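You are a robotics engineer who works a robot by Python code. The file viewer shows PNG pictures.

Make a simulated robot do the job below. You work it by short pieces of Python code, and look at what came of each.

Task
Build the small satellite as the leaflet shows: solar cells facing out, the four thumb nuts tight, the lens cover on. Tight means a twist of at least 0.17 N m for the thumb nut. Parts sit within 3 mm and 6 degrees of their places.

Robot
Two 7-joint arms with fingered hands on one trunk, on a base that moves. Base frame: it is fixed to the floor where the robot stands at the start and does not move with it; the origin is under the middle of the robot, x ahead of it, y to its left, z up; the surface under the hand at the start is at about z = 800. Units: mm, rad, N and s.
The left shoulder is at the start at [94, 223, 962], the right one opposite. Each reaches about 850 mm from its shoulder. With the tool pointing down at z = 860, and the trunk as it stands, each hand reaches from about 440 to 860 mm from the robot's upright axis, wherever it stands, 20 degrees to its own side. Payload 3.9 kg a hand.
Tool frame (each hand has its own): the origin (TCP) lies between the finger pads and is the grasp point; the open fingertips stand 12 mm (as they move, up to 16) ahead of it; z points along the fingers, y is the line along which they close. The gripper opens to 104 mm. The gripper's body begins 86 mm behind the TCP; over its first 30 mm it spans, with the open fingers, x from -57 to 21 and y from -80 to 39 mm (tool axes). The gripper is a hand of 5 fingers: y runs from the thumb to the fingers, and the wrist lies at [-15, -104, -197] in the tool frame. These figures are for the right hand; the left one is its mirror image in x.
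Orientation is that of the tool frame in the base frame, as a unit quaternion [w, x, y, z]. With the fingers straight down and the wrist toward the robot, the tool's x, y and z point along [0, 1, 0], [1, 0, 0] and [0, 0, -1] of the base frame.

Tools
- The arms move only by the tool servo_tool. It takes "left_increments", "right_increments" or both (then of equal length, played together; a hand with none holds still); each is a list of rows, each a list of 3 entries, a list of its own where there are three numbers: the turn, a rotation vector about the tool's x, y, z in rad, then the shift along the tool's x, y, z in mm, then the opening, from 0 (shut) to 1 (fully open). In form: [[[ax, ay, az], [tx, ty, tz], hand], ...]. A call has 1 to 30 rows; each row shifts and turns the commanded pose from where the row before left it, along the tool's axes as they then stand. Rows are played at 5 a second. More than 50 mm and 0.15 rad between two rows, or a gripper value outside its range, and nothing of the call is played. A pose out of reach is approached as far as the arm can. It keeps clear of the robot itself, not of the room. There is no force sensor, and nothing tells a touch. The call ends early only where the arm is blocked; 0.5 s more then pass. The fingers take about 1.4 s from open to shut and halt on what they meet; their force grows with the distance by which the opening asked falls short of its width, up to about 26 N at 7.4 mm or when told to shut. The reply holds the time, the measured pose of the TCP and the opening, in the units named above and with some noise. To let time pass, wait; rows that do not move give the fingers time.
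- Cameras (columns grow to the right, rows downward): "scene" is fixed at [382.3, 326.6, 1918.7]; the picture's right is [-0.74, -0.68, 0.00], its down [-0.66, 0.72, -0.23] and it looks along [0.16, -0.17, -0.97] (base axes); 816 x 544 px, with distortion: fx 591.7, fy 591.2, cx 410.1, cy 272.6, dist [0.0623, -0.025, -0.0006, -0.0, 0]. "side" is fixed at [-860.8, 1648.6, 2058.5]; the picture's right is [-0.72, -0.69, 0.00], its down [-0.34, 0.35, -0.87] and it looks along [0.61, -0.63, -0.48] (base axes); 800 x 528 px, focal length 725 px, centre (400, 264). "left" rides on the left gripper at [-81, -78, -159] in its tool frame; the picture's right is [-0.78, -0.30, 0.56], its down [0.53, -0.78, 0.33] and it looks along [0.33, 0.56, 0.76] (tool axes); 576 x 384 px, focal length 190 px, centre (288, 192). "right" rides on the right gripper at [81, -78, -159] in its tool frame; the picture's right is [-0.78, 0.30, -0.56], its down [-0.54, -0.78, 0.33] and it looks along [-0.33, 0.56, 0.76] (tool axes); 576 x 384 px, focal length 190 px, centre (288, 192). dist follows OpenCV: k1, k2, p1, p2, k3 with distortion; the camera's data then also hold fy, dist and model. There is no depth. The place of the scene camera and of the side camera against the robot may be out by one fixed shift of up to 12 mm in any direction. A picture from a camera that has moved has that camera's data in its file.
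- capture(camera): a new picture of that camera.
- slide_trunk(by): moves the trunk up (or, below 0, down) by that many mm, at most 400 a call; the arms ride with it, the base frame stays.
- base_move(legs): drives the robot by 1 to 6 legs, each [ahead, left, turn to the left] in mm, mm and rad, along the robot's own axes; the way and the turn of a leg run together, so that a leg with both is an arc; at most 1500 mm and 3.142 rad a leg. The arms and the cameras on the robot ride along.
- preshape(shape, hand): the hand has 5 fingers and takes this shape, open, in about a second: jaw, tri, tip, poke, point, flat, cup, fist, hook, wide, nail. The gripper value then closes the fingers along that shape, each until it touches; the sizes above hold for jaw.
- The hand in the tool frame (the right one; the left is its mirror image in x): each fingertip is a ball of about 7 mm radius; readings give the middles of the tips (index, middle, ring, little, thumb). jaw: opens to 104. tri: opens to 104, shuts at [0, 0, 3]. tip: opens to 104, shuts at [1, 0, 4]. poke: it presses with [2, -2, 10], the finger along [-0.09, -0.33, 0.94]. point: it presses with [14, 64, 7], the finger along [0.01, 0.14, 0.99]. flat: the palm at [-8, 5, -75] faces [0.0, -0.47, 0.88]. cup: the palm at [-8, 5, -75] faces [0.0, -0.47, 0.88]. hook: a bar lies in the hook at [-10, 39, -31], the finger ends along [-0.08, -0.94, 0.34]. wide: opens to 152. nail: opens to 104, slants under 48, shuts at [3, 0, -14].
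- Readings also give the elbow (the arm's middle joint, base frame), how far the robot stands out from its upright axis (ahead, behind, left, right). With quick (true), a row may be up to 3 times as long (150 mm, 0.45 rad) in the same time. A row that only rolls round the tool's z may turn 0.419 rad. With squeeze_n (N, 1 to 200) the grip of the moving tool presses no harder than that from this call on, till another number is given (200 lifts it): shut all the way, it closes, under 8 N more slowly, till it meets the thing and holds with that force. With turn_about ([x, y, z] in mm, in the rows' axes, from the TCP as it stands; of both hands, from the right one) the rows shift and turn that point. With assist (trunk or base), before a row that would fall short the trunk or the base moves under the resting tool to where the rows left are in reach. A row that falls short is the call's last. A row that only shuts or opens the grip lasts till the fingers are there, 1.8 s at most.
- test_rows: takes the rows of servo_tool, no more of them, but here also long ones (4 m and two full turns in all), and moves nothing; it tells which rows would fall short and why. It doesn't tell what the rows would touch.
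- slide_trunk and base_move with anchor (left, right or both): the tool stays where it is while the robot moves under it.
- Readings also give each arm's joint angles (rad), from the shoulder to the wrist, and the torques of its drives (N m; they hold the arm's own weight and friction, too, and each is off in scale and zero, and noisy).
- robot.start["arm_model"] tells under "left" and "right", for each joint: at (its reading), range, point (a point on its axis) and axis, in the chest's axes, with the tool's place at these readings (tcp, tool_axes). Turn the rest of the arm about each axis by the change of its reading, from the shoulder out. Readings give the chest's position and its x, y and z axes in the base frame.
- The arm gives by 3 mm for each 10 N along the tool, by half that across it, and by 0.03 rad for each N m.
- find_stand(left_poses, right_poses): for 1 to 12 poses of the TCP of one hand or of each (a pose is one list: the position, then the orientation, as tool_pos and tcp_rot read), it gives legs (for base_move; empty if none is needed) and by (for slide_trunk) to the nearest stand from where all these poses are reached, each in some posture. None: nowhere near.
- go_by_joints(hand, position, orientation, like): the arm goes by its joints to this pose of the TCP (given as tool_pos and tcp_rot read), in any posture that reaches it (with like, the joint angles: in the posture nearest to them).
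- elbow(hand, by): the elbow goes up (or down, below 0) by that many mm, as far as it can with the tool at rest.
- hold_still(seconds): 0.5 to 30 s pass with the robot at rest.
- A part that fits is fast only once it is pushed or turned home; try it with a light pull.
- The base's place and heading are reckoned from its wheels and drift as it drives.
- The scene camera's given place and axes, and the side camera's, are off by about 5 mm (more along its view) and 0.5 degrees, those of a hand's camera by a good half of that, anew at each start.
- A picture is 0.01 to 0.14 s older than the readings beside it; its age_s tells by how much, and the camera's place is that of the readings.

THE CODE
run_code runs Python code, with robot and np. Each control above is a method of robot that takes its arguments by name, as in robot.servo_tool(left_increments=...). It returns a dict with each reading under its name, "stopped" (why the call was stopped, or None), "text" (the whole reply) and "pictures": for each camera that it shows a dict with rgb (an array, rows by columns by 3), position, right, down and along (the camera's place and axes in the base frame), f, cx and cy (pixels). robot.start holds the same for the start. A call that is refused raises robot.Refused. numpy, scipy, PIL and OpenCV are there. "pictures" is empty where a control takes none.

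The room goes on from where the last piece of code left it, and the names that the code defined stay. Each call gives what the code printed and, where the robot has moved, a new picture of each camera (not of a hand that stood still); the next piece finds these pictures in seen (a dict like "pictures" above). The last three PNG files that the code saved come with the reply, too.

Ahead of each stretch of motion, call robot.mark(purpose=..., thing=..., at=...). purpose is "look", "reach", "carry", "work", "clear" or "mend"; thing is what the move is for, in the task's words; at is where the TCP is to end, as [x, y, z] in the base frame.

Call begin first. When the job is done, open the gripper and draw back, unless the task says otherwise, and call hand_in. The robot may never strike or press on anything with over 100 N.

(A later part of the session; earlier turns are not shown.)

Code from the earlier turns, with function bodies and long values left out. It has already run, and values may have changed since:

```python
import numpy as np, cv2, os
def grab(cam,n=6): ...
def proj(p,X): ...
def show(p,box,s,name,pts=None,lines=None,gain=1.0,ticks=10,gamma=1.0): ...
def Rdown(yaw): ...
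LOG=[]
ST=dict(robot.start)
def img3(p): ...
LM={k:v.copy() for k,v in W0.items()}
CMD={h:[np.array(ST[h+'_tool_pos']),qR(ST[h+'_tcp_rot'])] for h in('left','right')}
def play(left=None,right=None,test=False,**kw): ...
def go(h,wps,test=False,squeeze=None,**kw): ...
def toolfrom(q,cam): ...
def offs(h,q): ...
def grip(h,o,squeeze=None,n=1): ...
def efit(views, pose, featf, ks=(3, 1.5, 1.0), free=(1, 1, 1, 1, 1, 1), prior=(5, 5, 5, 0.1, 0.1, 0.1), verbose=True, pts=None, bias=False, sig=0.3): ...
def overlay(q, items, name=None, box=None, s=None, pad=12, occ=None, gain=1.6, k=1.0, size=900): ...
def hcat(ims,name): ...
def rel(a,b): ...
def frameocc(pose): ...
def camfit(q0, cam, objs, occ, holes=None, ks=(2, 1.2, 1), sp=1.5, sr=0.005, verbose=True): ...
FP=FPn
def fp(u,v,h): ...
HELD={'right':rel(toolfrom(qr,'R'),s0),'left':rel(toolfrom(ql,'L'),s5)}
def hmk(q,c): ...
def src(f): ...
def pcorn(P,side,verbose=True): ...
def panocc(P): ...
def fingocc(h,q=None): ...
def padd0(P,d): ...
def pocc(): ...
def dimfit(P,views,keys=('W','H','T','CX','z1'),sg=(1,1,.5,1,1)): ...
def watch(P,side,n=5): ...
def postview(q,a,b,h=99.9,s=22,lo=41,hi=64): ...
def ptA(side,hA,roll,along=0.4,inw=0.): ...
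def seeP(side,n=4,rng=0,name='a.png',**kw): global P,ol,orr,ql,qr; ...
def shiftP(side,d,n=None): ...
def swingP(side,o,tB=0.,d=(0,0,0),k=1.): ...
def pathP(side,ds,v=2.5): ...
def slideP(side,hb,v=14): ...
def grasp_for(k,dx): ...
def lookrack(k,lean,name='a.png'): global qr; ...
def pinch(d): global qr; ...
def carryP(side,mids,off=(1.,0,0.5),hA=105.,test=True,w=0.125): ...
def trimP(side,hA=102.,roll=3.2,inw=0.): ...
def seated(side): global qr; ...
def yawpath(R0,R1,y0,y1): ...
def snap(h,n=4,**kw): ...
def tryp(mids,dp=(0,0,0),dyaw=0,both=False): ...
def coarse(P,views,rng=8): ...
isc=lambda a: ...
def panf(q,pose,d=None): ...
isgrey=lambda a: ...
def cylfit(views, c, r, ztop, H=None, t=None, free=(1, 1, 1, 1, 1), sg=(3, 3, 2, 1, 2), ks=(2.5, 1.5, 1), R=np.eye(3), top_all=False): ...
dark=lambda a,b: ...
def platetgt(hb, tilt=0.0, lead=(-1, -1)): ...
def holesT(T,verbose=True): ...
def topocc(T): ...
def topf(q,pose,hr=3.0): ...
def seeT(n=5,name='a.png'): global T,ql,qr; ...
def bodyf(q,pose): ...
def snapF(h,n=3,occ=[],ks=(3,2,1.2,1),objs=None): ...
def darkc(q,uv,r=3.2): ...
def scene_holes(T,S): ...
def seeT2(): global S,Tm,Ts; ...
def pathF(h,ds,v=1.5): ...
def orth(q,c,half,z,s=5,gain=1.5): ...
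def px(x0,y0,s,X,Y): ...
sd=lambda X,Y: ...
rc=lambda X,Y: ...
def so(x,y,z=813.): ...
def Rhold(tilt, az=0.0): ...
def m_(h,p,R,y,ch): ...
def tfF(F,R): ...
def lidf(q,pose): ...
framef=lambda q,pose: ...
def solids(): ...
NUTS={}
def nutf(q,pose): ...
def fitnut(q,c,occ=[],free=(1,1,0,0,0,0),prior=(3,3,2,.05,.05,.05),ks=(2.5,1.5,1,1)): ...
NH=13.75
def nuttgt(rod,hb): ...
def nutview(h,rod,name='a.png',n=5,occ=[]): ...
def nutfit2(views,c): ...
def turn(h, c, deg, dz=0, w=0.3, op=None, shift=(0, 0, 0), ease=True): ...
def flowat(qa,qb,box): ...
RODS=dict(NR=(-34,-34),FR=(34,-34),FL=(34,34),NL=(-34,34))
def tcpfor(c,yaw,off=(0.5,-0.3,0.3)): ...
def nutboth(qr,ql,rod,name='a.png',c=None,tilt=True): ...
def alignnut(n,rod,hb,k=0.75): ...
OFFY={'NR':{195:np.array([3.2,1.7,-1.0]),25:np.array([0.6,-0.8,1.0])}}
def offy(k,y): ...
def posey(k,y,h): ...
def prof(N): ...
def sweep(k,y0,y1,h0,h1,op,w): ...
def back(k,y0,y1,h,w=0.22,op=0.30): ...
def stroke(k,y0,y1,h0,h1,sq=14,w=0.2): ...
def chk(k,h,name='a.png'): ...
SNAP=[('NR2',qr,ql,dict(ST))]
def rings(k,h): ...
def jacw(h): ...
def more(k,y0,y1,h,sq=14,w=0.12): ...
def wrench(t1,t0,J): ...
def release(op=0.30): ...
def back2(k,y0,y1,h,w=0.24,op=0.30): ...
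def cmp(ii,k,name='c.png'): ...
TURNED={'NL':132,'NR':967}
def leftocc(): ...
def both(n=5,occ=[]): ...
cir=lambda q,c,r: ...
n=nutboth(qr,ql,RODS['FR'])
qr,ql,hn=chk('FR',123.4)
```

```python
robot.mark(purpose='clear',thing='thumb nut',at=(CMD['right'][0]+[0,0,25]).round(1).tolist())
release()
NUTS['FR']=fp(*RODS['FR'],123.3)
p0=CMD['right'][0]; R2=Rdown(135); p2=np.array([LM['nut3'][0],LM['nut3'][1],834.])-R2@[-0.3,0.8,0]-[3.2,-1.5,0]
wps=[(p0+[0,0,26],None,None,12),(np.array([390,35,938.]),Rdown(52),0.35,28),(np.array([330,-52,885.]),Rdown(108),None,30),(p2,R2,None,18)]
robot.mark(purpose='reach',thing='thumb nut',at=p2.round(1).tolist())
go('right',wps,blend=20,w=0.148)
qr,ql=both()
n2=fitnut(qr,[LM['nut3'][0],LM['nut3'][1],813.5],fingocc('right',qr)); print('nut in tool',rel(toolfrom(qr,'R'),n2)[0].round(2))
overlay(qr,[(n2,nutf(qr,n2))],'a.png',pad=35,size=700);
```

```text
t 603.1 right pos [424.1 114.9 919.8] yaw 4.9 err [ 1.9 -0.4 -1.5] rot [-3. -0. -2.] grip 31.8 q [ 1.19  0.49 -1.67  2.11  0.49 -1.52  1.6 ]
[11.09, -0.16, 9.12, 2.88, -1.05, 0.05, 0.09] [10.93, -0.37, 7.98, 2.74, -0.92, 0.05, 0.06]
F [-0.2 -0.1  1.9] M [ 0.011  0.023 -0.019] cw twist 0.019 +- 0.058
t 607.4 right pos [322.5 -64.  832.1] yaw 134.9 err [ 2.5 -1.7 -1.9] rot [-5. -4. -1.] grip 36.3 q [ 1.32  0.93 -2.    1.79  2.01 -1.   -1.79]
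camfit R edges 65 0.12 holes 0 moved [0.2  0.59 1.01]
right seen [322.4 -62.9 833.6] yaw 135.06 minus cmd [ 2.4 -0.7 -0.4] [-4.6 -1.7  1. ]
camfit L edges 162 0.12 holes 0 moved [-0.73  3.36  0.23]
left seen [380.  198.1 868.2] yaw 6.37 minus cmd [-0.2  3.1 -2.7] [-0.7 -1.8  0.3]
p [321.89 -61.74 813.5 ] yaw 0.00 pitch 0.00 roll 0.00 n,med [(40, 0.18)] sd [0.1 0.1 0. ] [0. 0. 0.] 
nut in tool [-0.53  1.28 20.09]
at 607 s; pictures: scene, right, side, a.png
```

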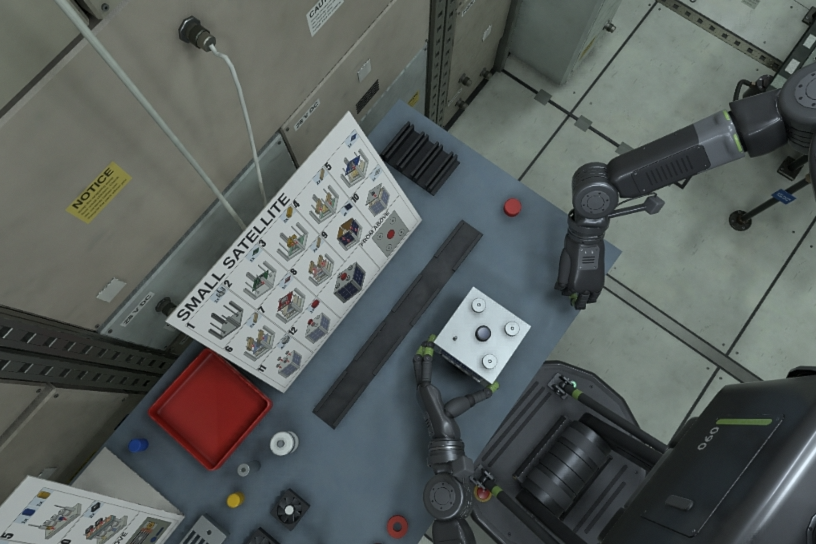

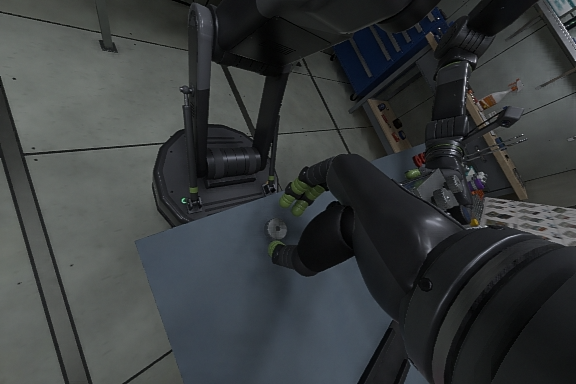

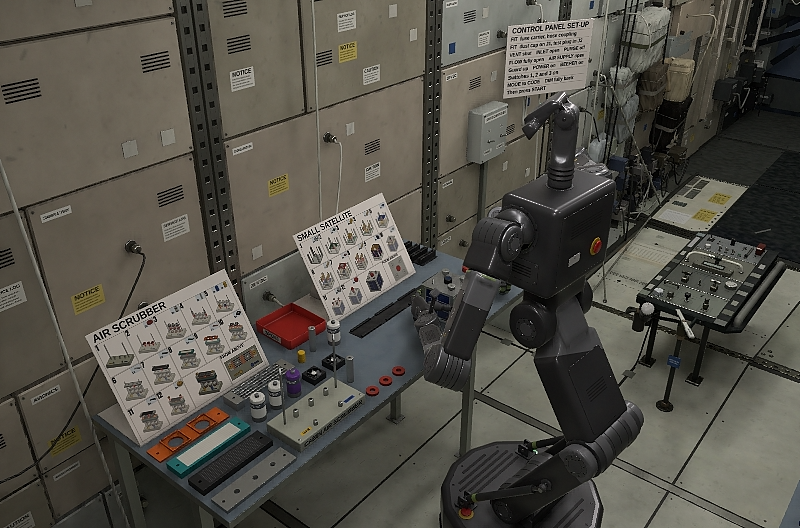

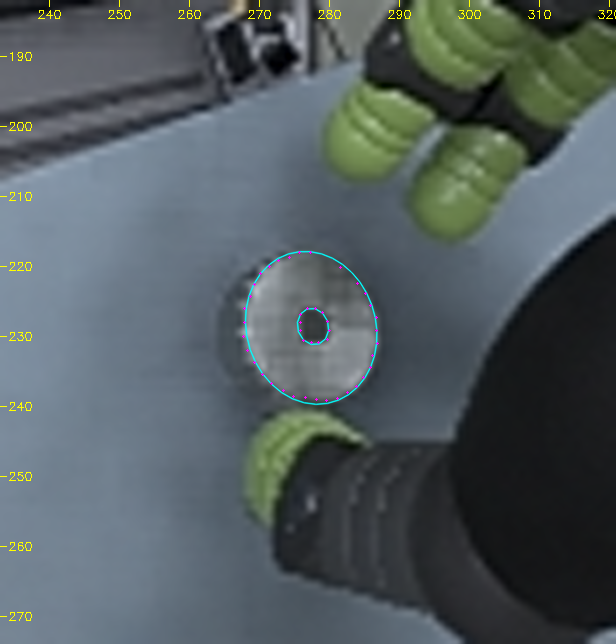

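```python
p0,R=CMD['right']; d=R@[-0.4,0.7,0]
go('right',[(p0+d+[0,0,-10],None,None,6),(p0+d+[0,0,-19.2],None,0.30,4)],blend=3)
qr,ql=both()
n2=efit([(qr,fingocc('right',qr))],(np.array([322.,-61.9,813.5]),np.eye(3)),nutf,ks=(2.5,1.5,1,1),free=(1,1,1,0,0,0),prior=(3,3,3,.05,.05,.05)); print('nut in tool',rel(toolfrom(qr,'R'),n2)[0].round(2),proj(qr,n2[0]))
p,R=toolfrom(qr,'R'); T=[p+R@np.array(ST['right_fingertips'][i]) for i in(0,1,4)]
u=proj(ql,n2[0])[0]
hcat([overlay(qr,[(n2,nutf(qr,n2))],None,pad=25,size=700),show(ql,np.r_[u-30,u+30],11,None,gain=1.5,lines=[cir(ql,t,7.5) for t in T])],'a.png'); print(ST['right_joint torques'])
```

```text
t 608.9 right pos [323.7 -63.3 812.6] yaw 134.9 err [ 3.9 -1.8 -2.2] rot [-6. -2. -1.] grip 30.7 q [ 1.31  0.9  -2.04  1.75  2.02 -0.97 -1.82]
camfit R edges 87 0.07 holes 0 moved [-0.12  0.62  1.02]
right seen [322.7 -61.1 814.5] yaw 134.95 minus cmd [ 2.9  0.4 -0.3] [-3.9 -4.  -0.9]
camfit L edges 164 0.1 holes 1 moved [-1.22  2.87 -0.38]
left seen [380.1 197.7 867.9] yaw 6.53 minus cmd [-0.   2.7 -2.9] [-1.4 -4.1  3.2]
p [320.62 -60.31 814.08] yaw 0.00 pitch 0.00 roll 0.00 n,med [(48, 0.2)] sd [0.09 0.77 1.04] [0. 0. 0.] 
nut in tool [0.94 2.06 0.39] [[286.79961729 223.65101651]]
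[9.37, 2.23, 6.95, 1.88, 0.58, -0.11, 0.0]
at 609 s; pictures: scene, right, side, a.png
```

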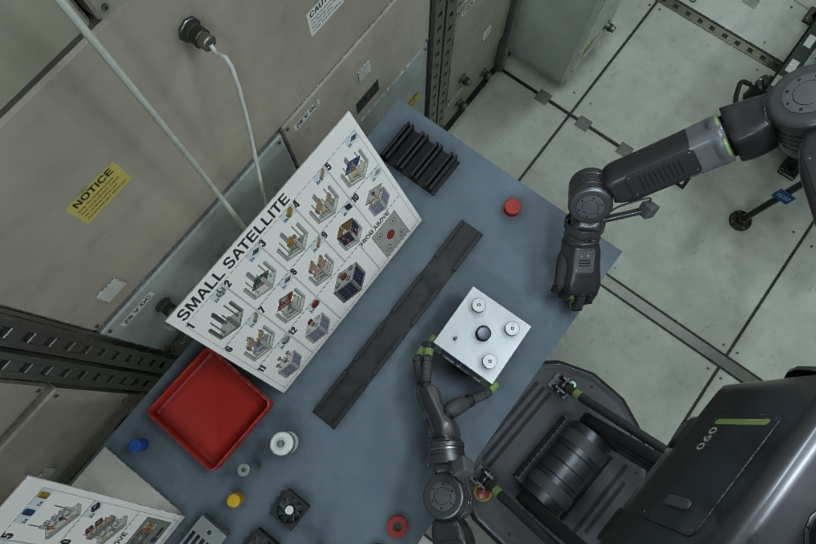

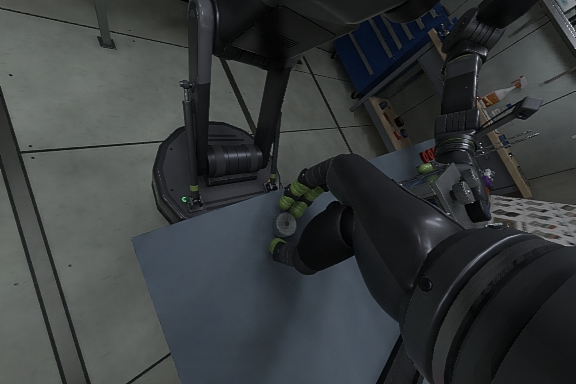

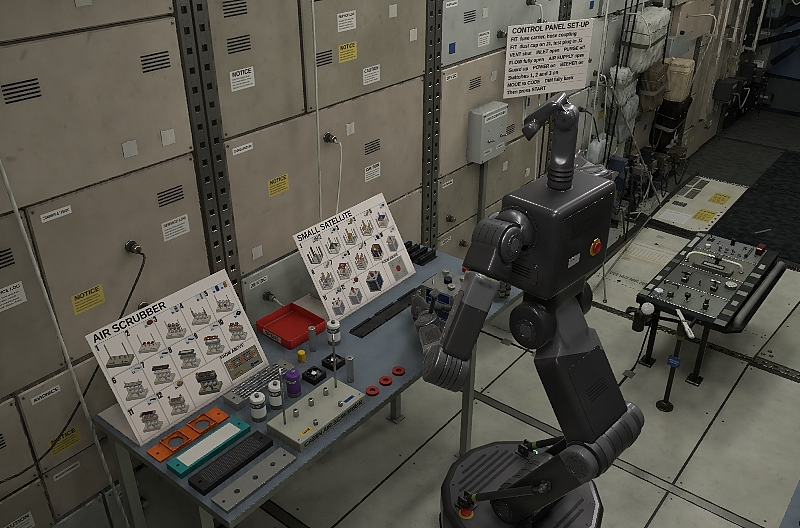

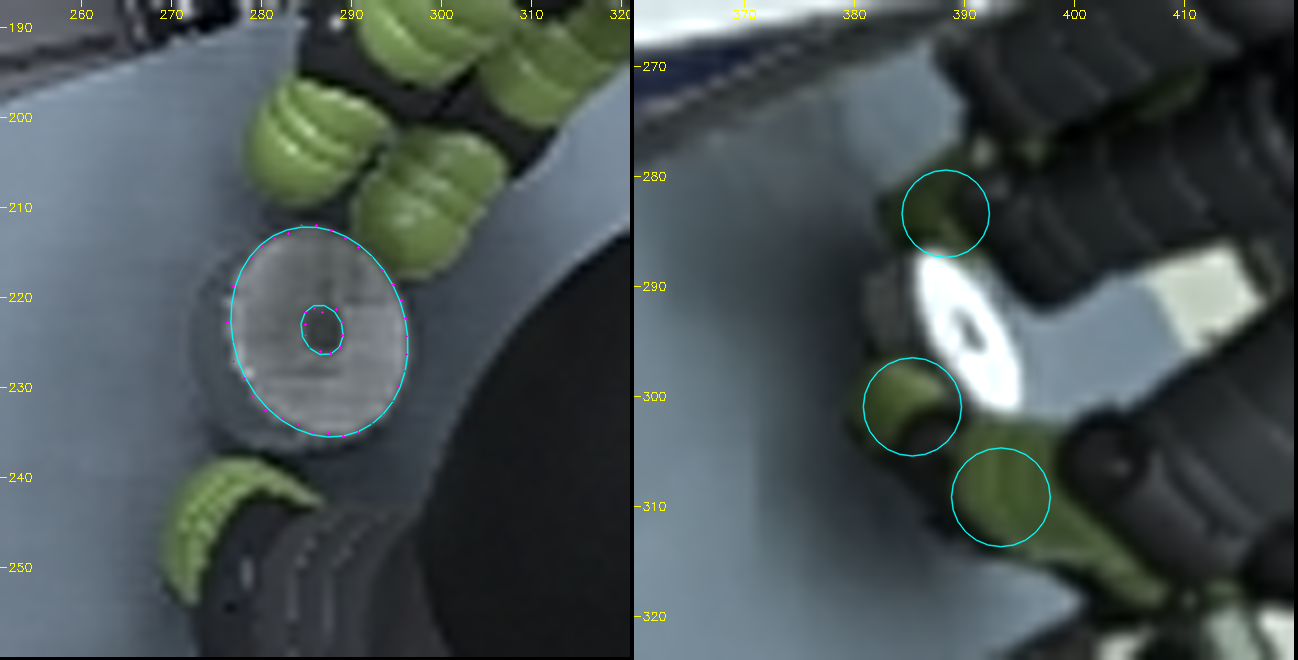

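```python
grip('right',0.,12); static=[]
HELD['right']=(np.array([-0.2,0.8,0.2]),np.eye(3))
if 13.5<ST['right_grip_width']<18.5:
    p0=CMD['right'][0]; pH,RHh=tcpfor(fp(*RODS['FL'],122.8+4.8+NH),195,off=(2.2,2.2,-0.8))
    wps=[(p0+[0,0,30],None,None,14),(np.array([350,5,940.]),Rdown(160),None,32),(np.array([392,115,954.]),Rdown(183),None,30),(pH,RHh,None,16)]
    robot.mark(purpose='carry',thing='thumb nut',at=pH.round(1).tolist())
    go('right',wps,blend=25)
    qr,ql=both(); n=nutboth(qr,ql,RODS['FL']); print(ST['right_joint torques'])
```

```text
t 610.7 right pos [321.4 -63.3 813.1] yaw 134.9 err [ 1.6 -1.8 -1.7] rot [-7. -3. -1.] grip 17.1 q [ 1.31  0.9  -2.04  1.75  2.02 -0.97 -1.82]
[[8.6, 14.1, 4.4], [-9.3, 12.1, 4.9], [-25.0, -6.4, -63.9], [-35.9, -6.7, -68.7], [-0.1, -16.0, 3.2]]
t 614.5 right pos [415.3 181.  939.5] yaw -165.3 err [ 0.5  0.1 -2.7] rot [ 0. -3. -5.] grip 16.3 q [ 1.45 -0.05 -1.81  1.08  2.06 -1.73 -2.28]
camfit R edges 195 0.08 holes 0 moved [1.75 1.56 1.98]
right seen [416.6 184.1 942.1] yaw -165.29 minus cmd [ 1.8  3.2 -0. ] [ 3.3 -8.7 -5. ]
camfit L edges 115 0.12 holes 0 moved [-0.72 -2.91  0.94]
left seen [381.  191.7 869.2] yaw 6.36 minus cmd [ 0.8 -3.3 -1.6] [-1.8 -8.4  0.2]
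p [415.88 182.66 943.  ] yaw 0.04 pitch -2.29 roll -2.19 n,med [(21, 0.12), (5, 0.23)] sd [0.18 0.13 0.24] [1.49 1.69 0.  ] 
nut rel rod [ -0.35  -0.36 143.18] in tool [ 1.19  1.07 -0.87]
[14.26, -0.27, 7.27, 0.11, 0.59, -0.31, 0.05]
at 614 s; pictures: scene, right, side, a.png
```

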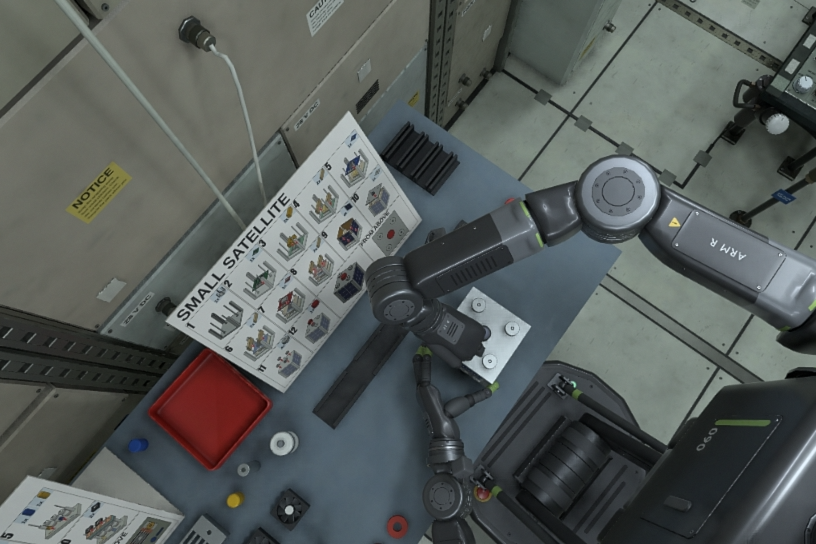

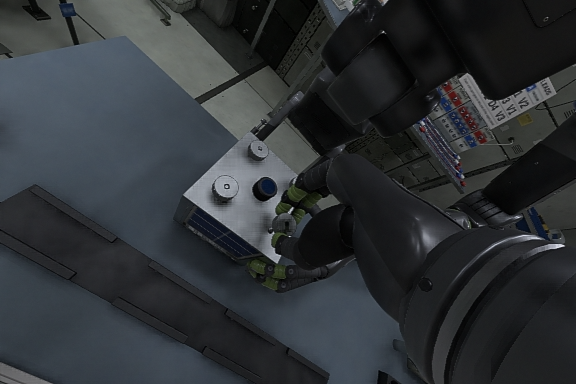

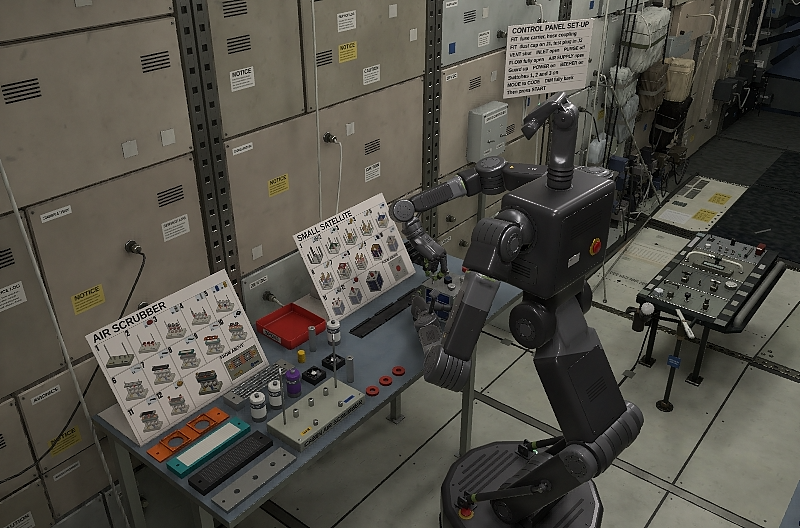

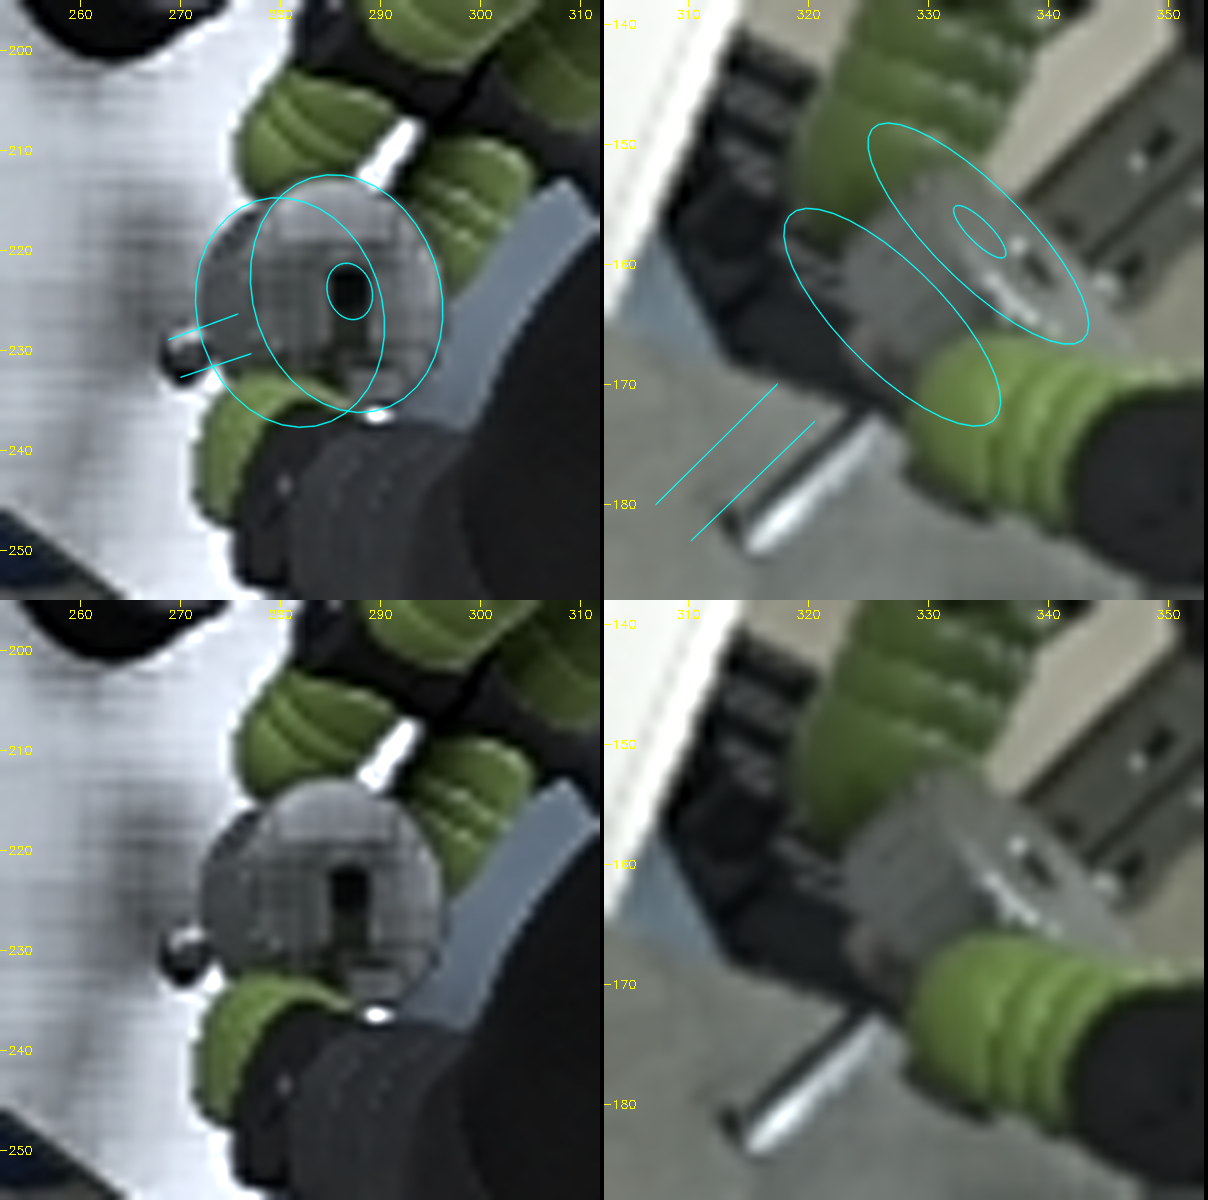

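```python
QL0=SNAP[-1][2]
def snapL(n=5,occ=[]):
    p=grab('left',n); q=dict(QL0); q['rgb']=p['rgb']; q['f32']=p['f32']
    for k in list(q):
        if k not in p and k not in('dist','fy','model','st'): print('drop',k); del q[k]
    q['st']=dict(ST)
    q2=camfit(q,'L',[(FP,framef)],hmk(q,'L')+frameocc(FP)+solids()+occ,ks=(2.5,1.5,1.2,1),sp=1.0,sr=.004); q2['st']=q['st']; offs('left',q2); return q2
def both(n=5,occ=[]):
    qr=snapF('right',n,occ+leftocc()); ql=snapL(n,fingocc('right',qr)+occ); return qr,ql
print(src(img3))
qr,ql=both(); n=nutboth(qr,ql,RODS['FL'])
```

```text
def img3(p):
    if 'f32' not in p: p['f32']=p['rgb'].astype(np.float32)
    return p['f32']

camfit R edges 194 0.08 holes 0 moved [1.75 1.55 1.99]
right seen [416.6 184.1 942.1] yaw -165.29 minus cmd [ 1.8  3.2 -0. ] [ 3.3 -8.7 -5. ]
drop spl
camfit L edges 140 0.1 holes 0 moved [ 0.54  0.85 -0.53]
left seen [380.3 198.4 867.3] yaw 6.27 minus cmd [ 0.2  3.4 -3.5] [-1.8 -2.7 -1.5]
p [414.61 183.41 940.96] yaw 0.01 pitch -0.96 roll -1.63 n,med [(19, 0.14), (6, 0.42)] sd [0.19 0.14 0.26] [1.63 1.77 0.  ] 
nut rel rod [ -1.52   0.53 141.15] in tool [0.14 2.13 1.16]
at 614 s; pictures: a.png
```

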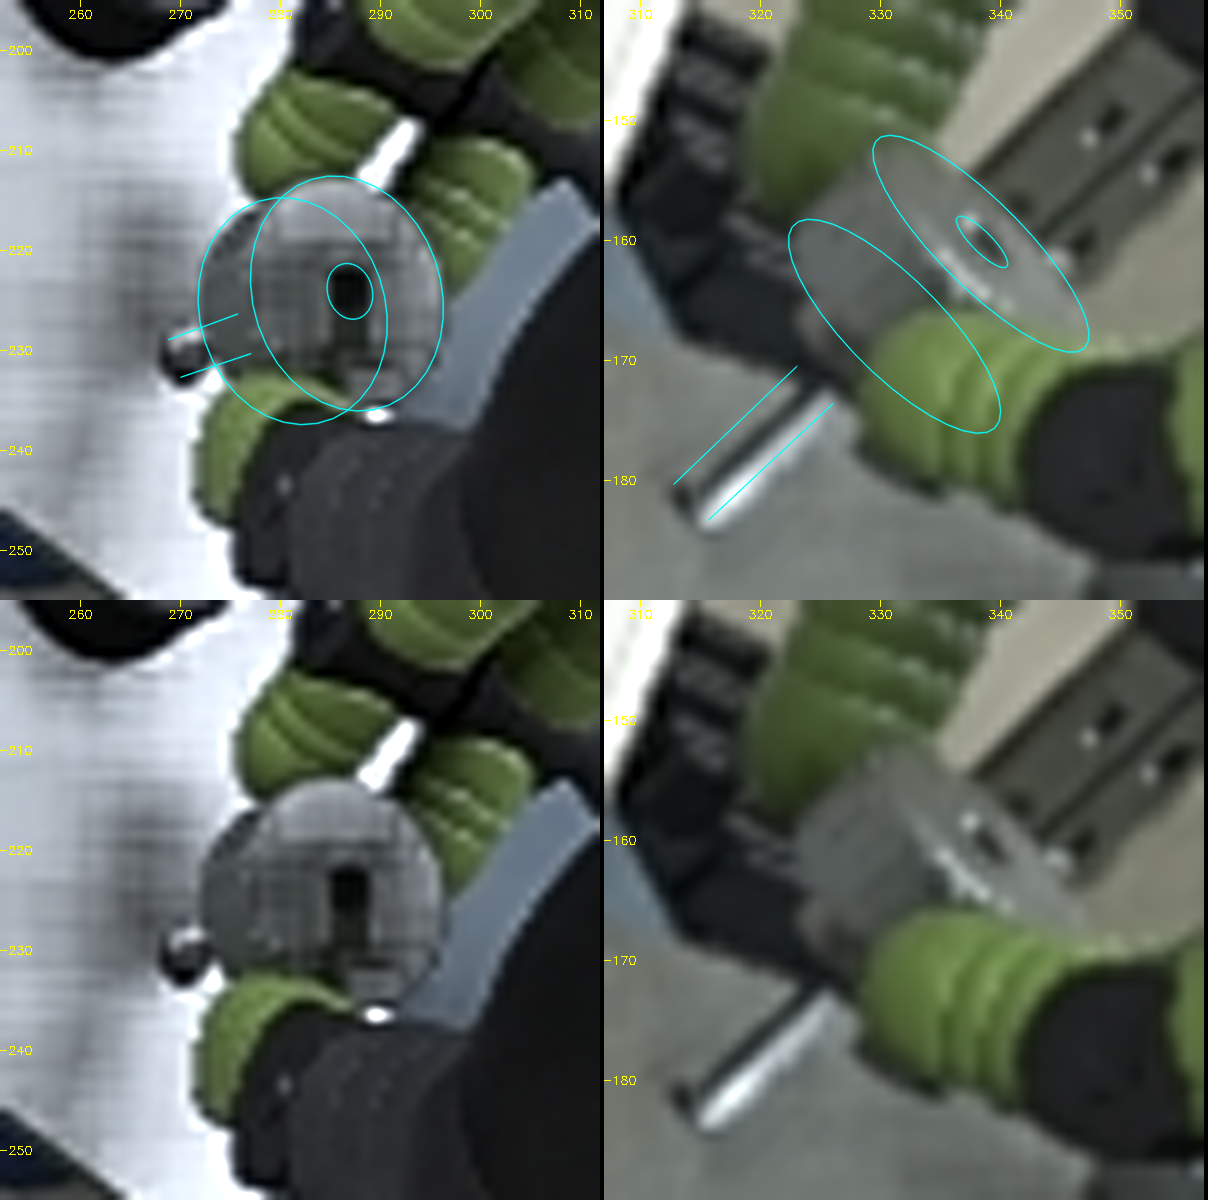

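```python
pathF('right',[(0.75,-0.4,-2.0),(0.75,-0.4,-9)],v=2.2)
qr,ql=both(); n=nutboth(qr,ql,RODS['FL']); print(ST['right_joint torques'])
```

```text
t 616.1 right pos [419.2 181.5 934.1] yaw -165.3 err [3.6 0.9 0.9] rot [ 2. -1. -5.] grip 16.9 q [ 1.37 -0.05 -1.68  1.06  1.93 -1.8  -2.26]
camfit R edges 190 0.06 holes 0 moved [0.78 1.49 4.47]
right seen [418.4 184.7 936.9] yaw -165.38 minus cmd [2.8 4.1 3.7] [ 5.2 -9.3 -6.7]
drop spl
camfit L edges 137 0.09 holes 0 moved [-0.37  0.45 -0.38]
left seen [379.3 198.  867.4] yaw 6.28 minus cmd [-0.8  3.  -3.4] [-1.9 -1.6 -1.2]
p [416.68 184.69 937.16] yaw 0.01 pitch -0.26 roll -2.73 n,med [(20, 0.35), (10, 0.19)] sd [0.22 0.15 0.27] [1.44 2.14 0.  ] 
nut rel rod [  0.68   1.57 137.34] in tool [-0.45  1.69 -0.29]
[10.5, -0.34, 3.91, 0.68, -0.24, 0.18, -0.04]
at 616 s; pictures: scene, right, side, a.png
```

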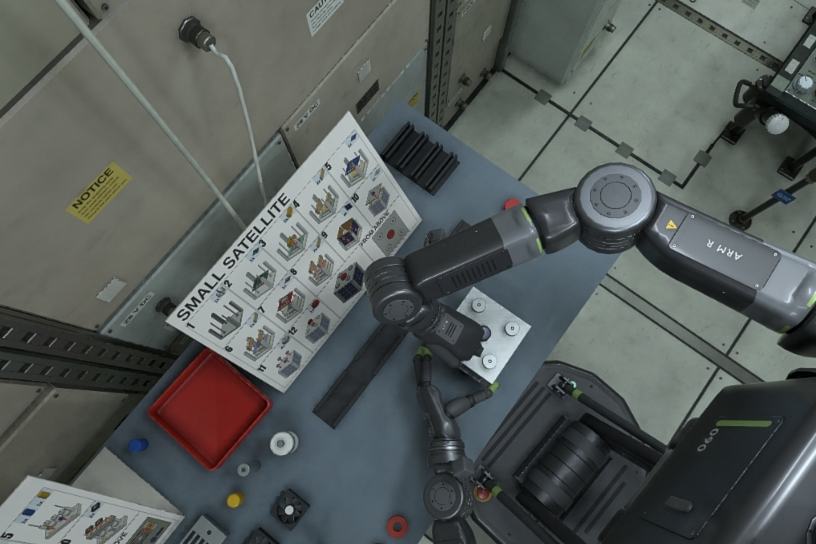

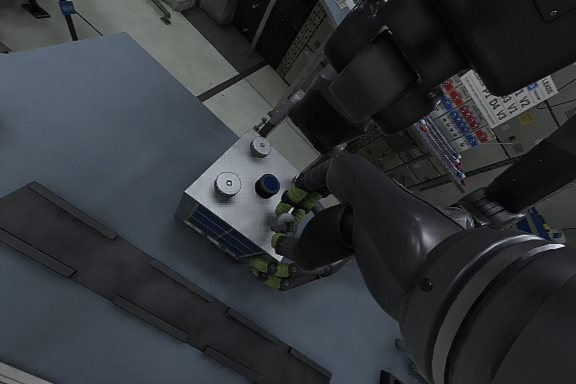

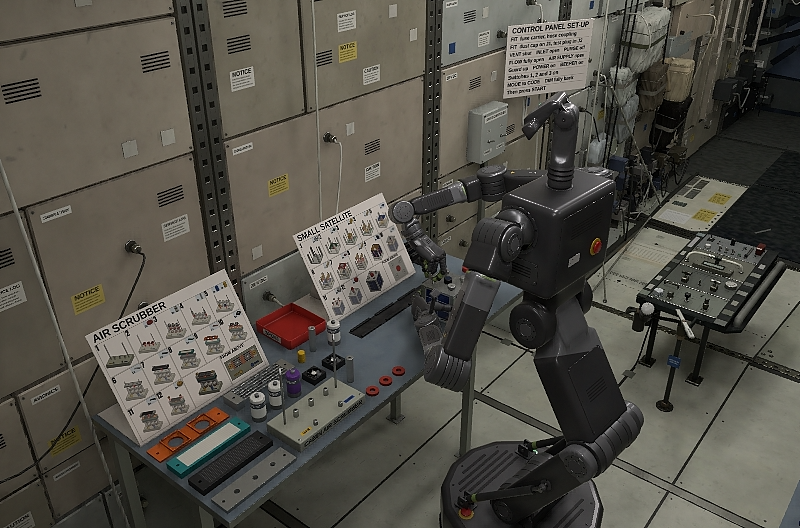

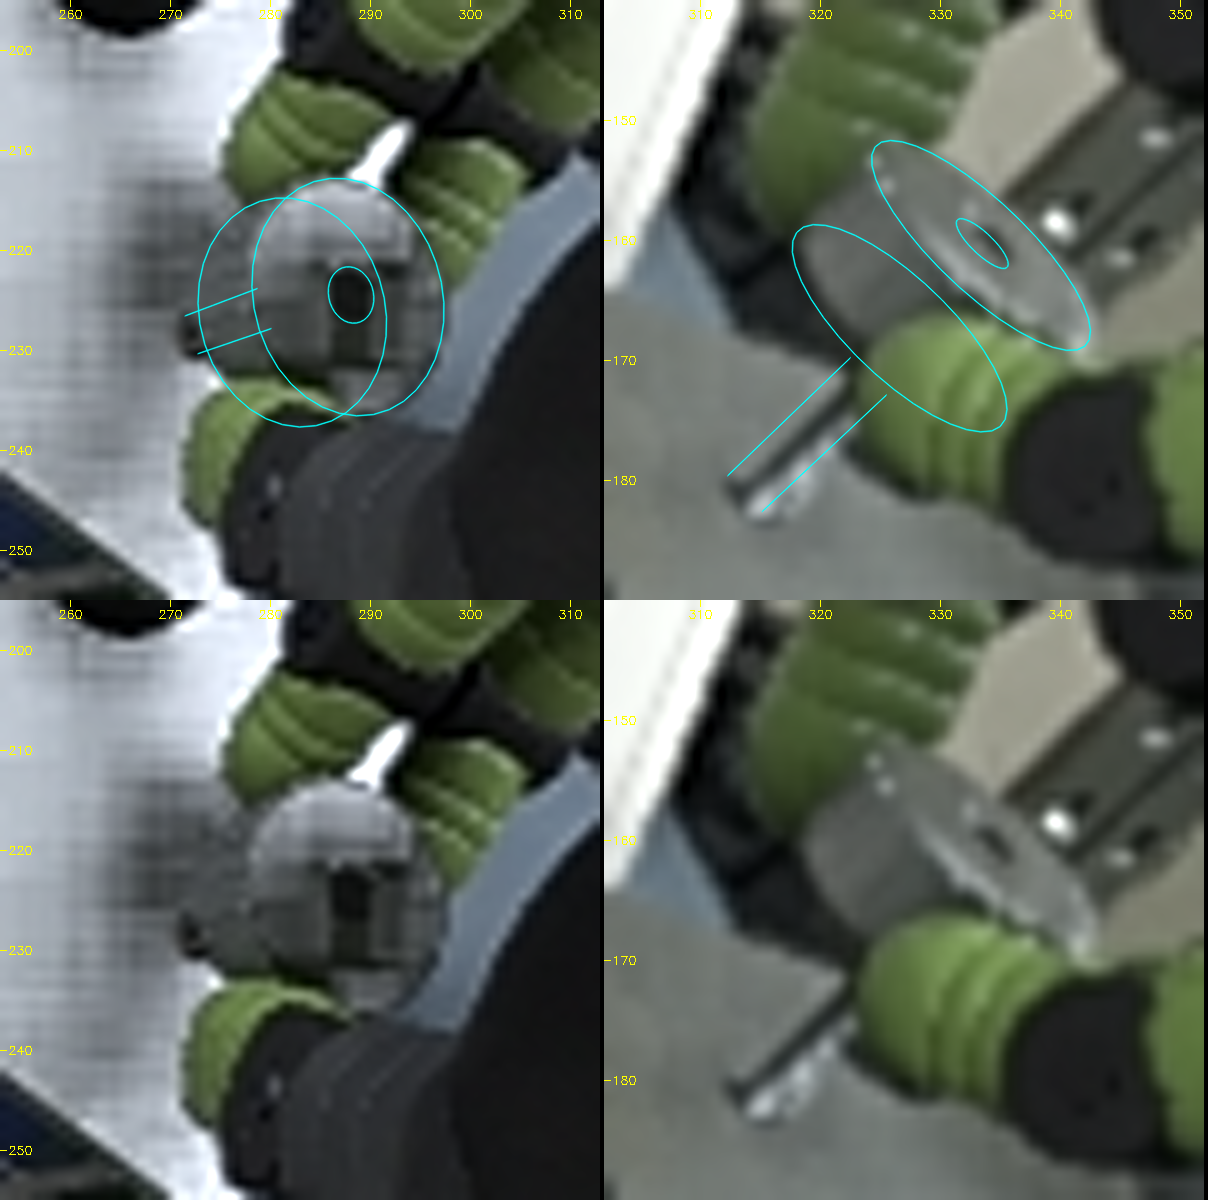

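```python
robot.mark(purpose='mend',thing='thumb nut',at=fp(*RODS['FL'],134).round(1).tolist())
pathF('right',[(0,0,3.0),(-1.2,-1.2,3.0)],v=1.5)
qr,ql=both(); n=nutboth(qr,ql,RODS['FL']); print(ST['right_joint torques'])
```

```text
t 617.2 right pos [418.3 181.3 935.4] yaw -165.4 err [ 3.8  2.1 -0.8] rot [ 2. -4. -6.] grip 16.2 q [ 1.37 -0.04 -1.68  1.07  1.93 -1.8  -2.26]
camfit R edges 190 0.07 holes 0 moved [2.08 2.08 2.83]
right seen [418.4 184.  937.9] yaw -165.40 minus cmd [3.9 4.8 1.7] [ 5.9 -8.4 -7. ]
drop spl
camfit L edges 139 0.09 holes 0 moved [ 0.    0.71 -0.34]
left seen [379.5 198.2 867.4] yaw 6.28 minus cmd [-0.6  3.2 -3.4] [-2.6 -0.2 -1.3]
p [416.8  183.44 937.91] yaw -0.01 pitch -0.51 roll 2.77 n,med [(22, 0.24), (9, 0.31)] sd [0.22 0.14 0.3 ] [1.25 2.02 0.  ] 
nut rel rod [  0.66   0.32 138.09] in tool [ 0.15  1.72 -0.06]
[12.21, 0.24, 5.36, 0.71, 0.04, -0.33, 0.11]
at 617 s; pictures: scene, side, a.png
```

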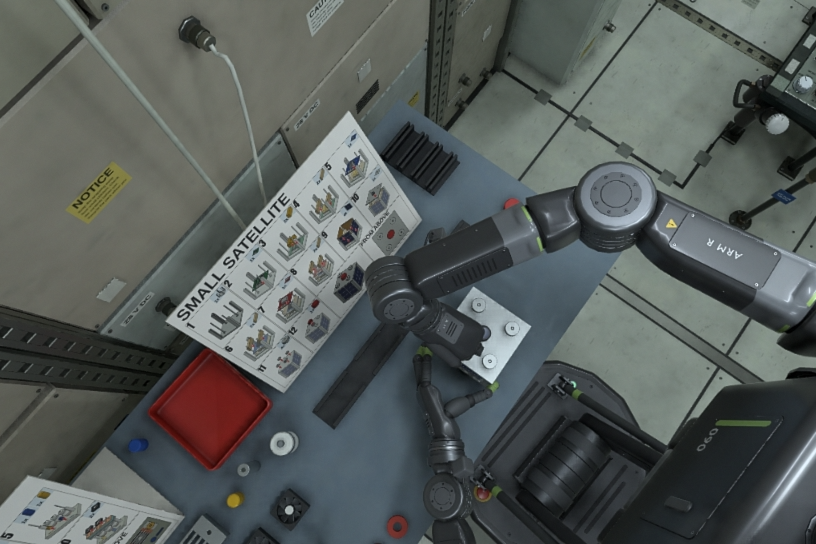

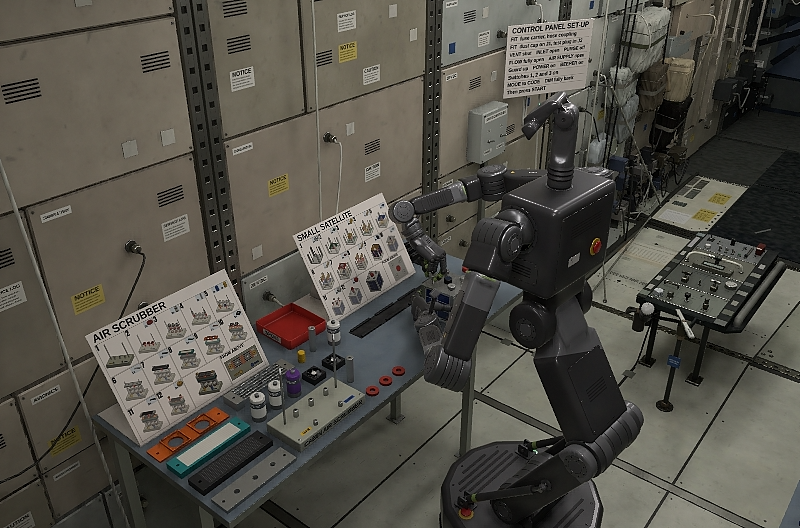

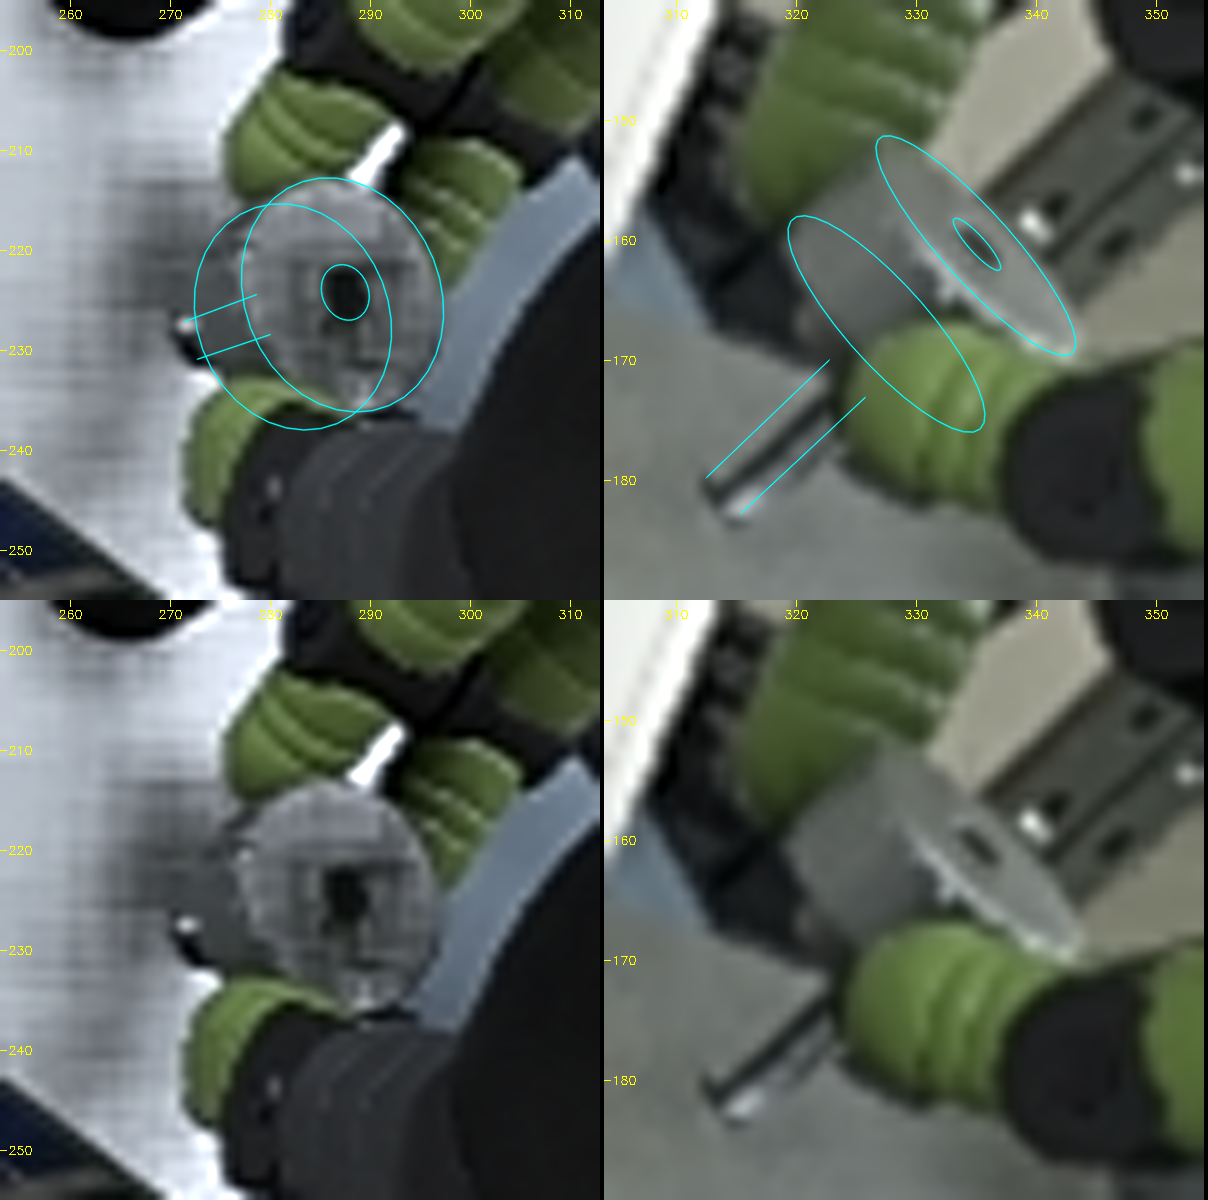

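```python
pathF('right',[(0,0,2.5)],v=1.5)
qr,ql=both(8); n=nutboth(qr,ql,RODS['FL']); print(ST['right_joint torques'])
u=proj(ql,fp(*RODS['FL'],124))[0]; show(ql,np.r_[u-22,u+22],20,'b.png',gain=2.2);
```

```text
t 618.9 right pos [417.8 178.6 938.1] yaw -165.4 err [ 3.3 -0.6 -0.6] rot [ 2. -4. -6.] grip 16.0 q [ 1.38 -0.03 -1.68  1.08  1.94 -1.8  -2.25]
camfit R edges 193 0.07 holes 0 moved [0.85 2.64 3.06]
right seen [417.9 181.9 941. ] yaw -165.36 minus cmd [3.4 2.7 2.3] [  5.9 -10.6  -6.2]
drop spl
camfit L edges 141 0.1 holes 0 moved [ 0.    0.38 -0.56]
left seen [379.6 197.9 867.2] yaw 6.30 minus cmd [-0.5  2.9 -3.6] [-2.6 -0.8 -0.8]
p [416.17 181.49 940.25] yaw -0.01 pitch -0.74 roll 0.88 n,med [(21, 0.24), (6, 0.05)] sd [0.19 0.15 0.25] [1.39 1.97 0.  ] 
nut rel rod [ -0.18  -1.55 140.44] in tool [-0.04  1.79  0.71]
[13.82, -0.95, 7.68, 1.03, 0.57, -0.41, 0.01]
at 619 s; pictures: scene, side, a.png, b.png
```

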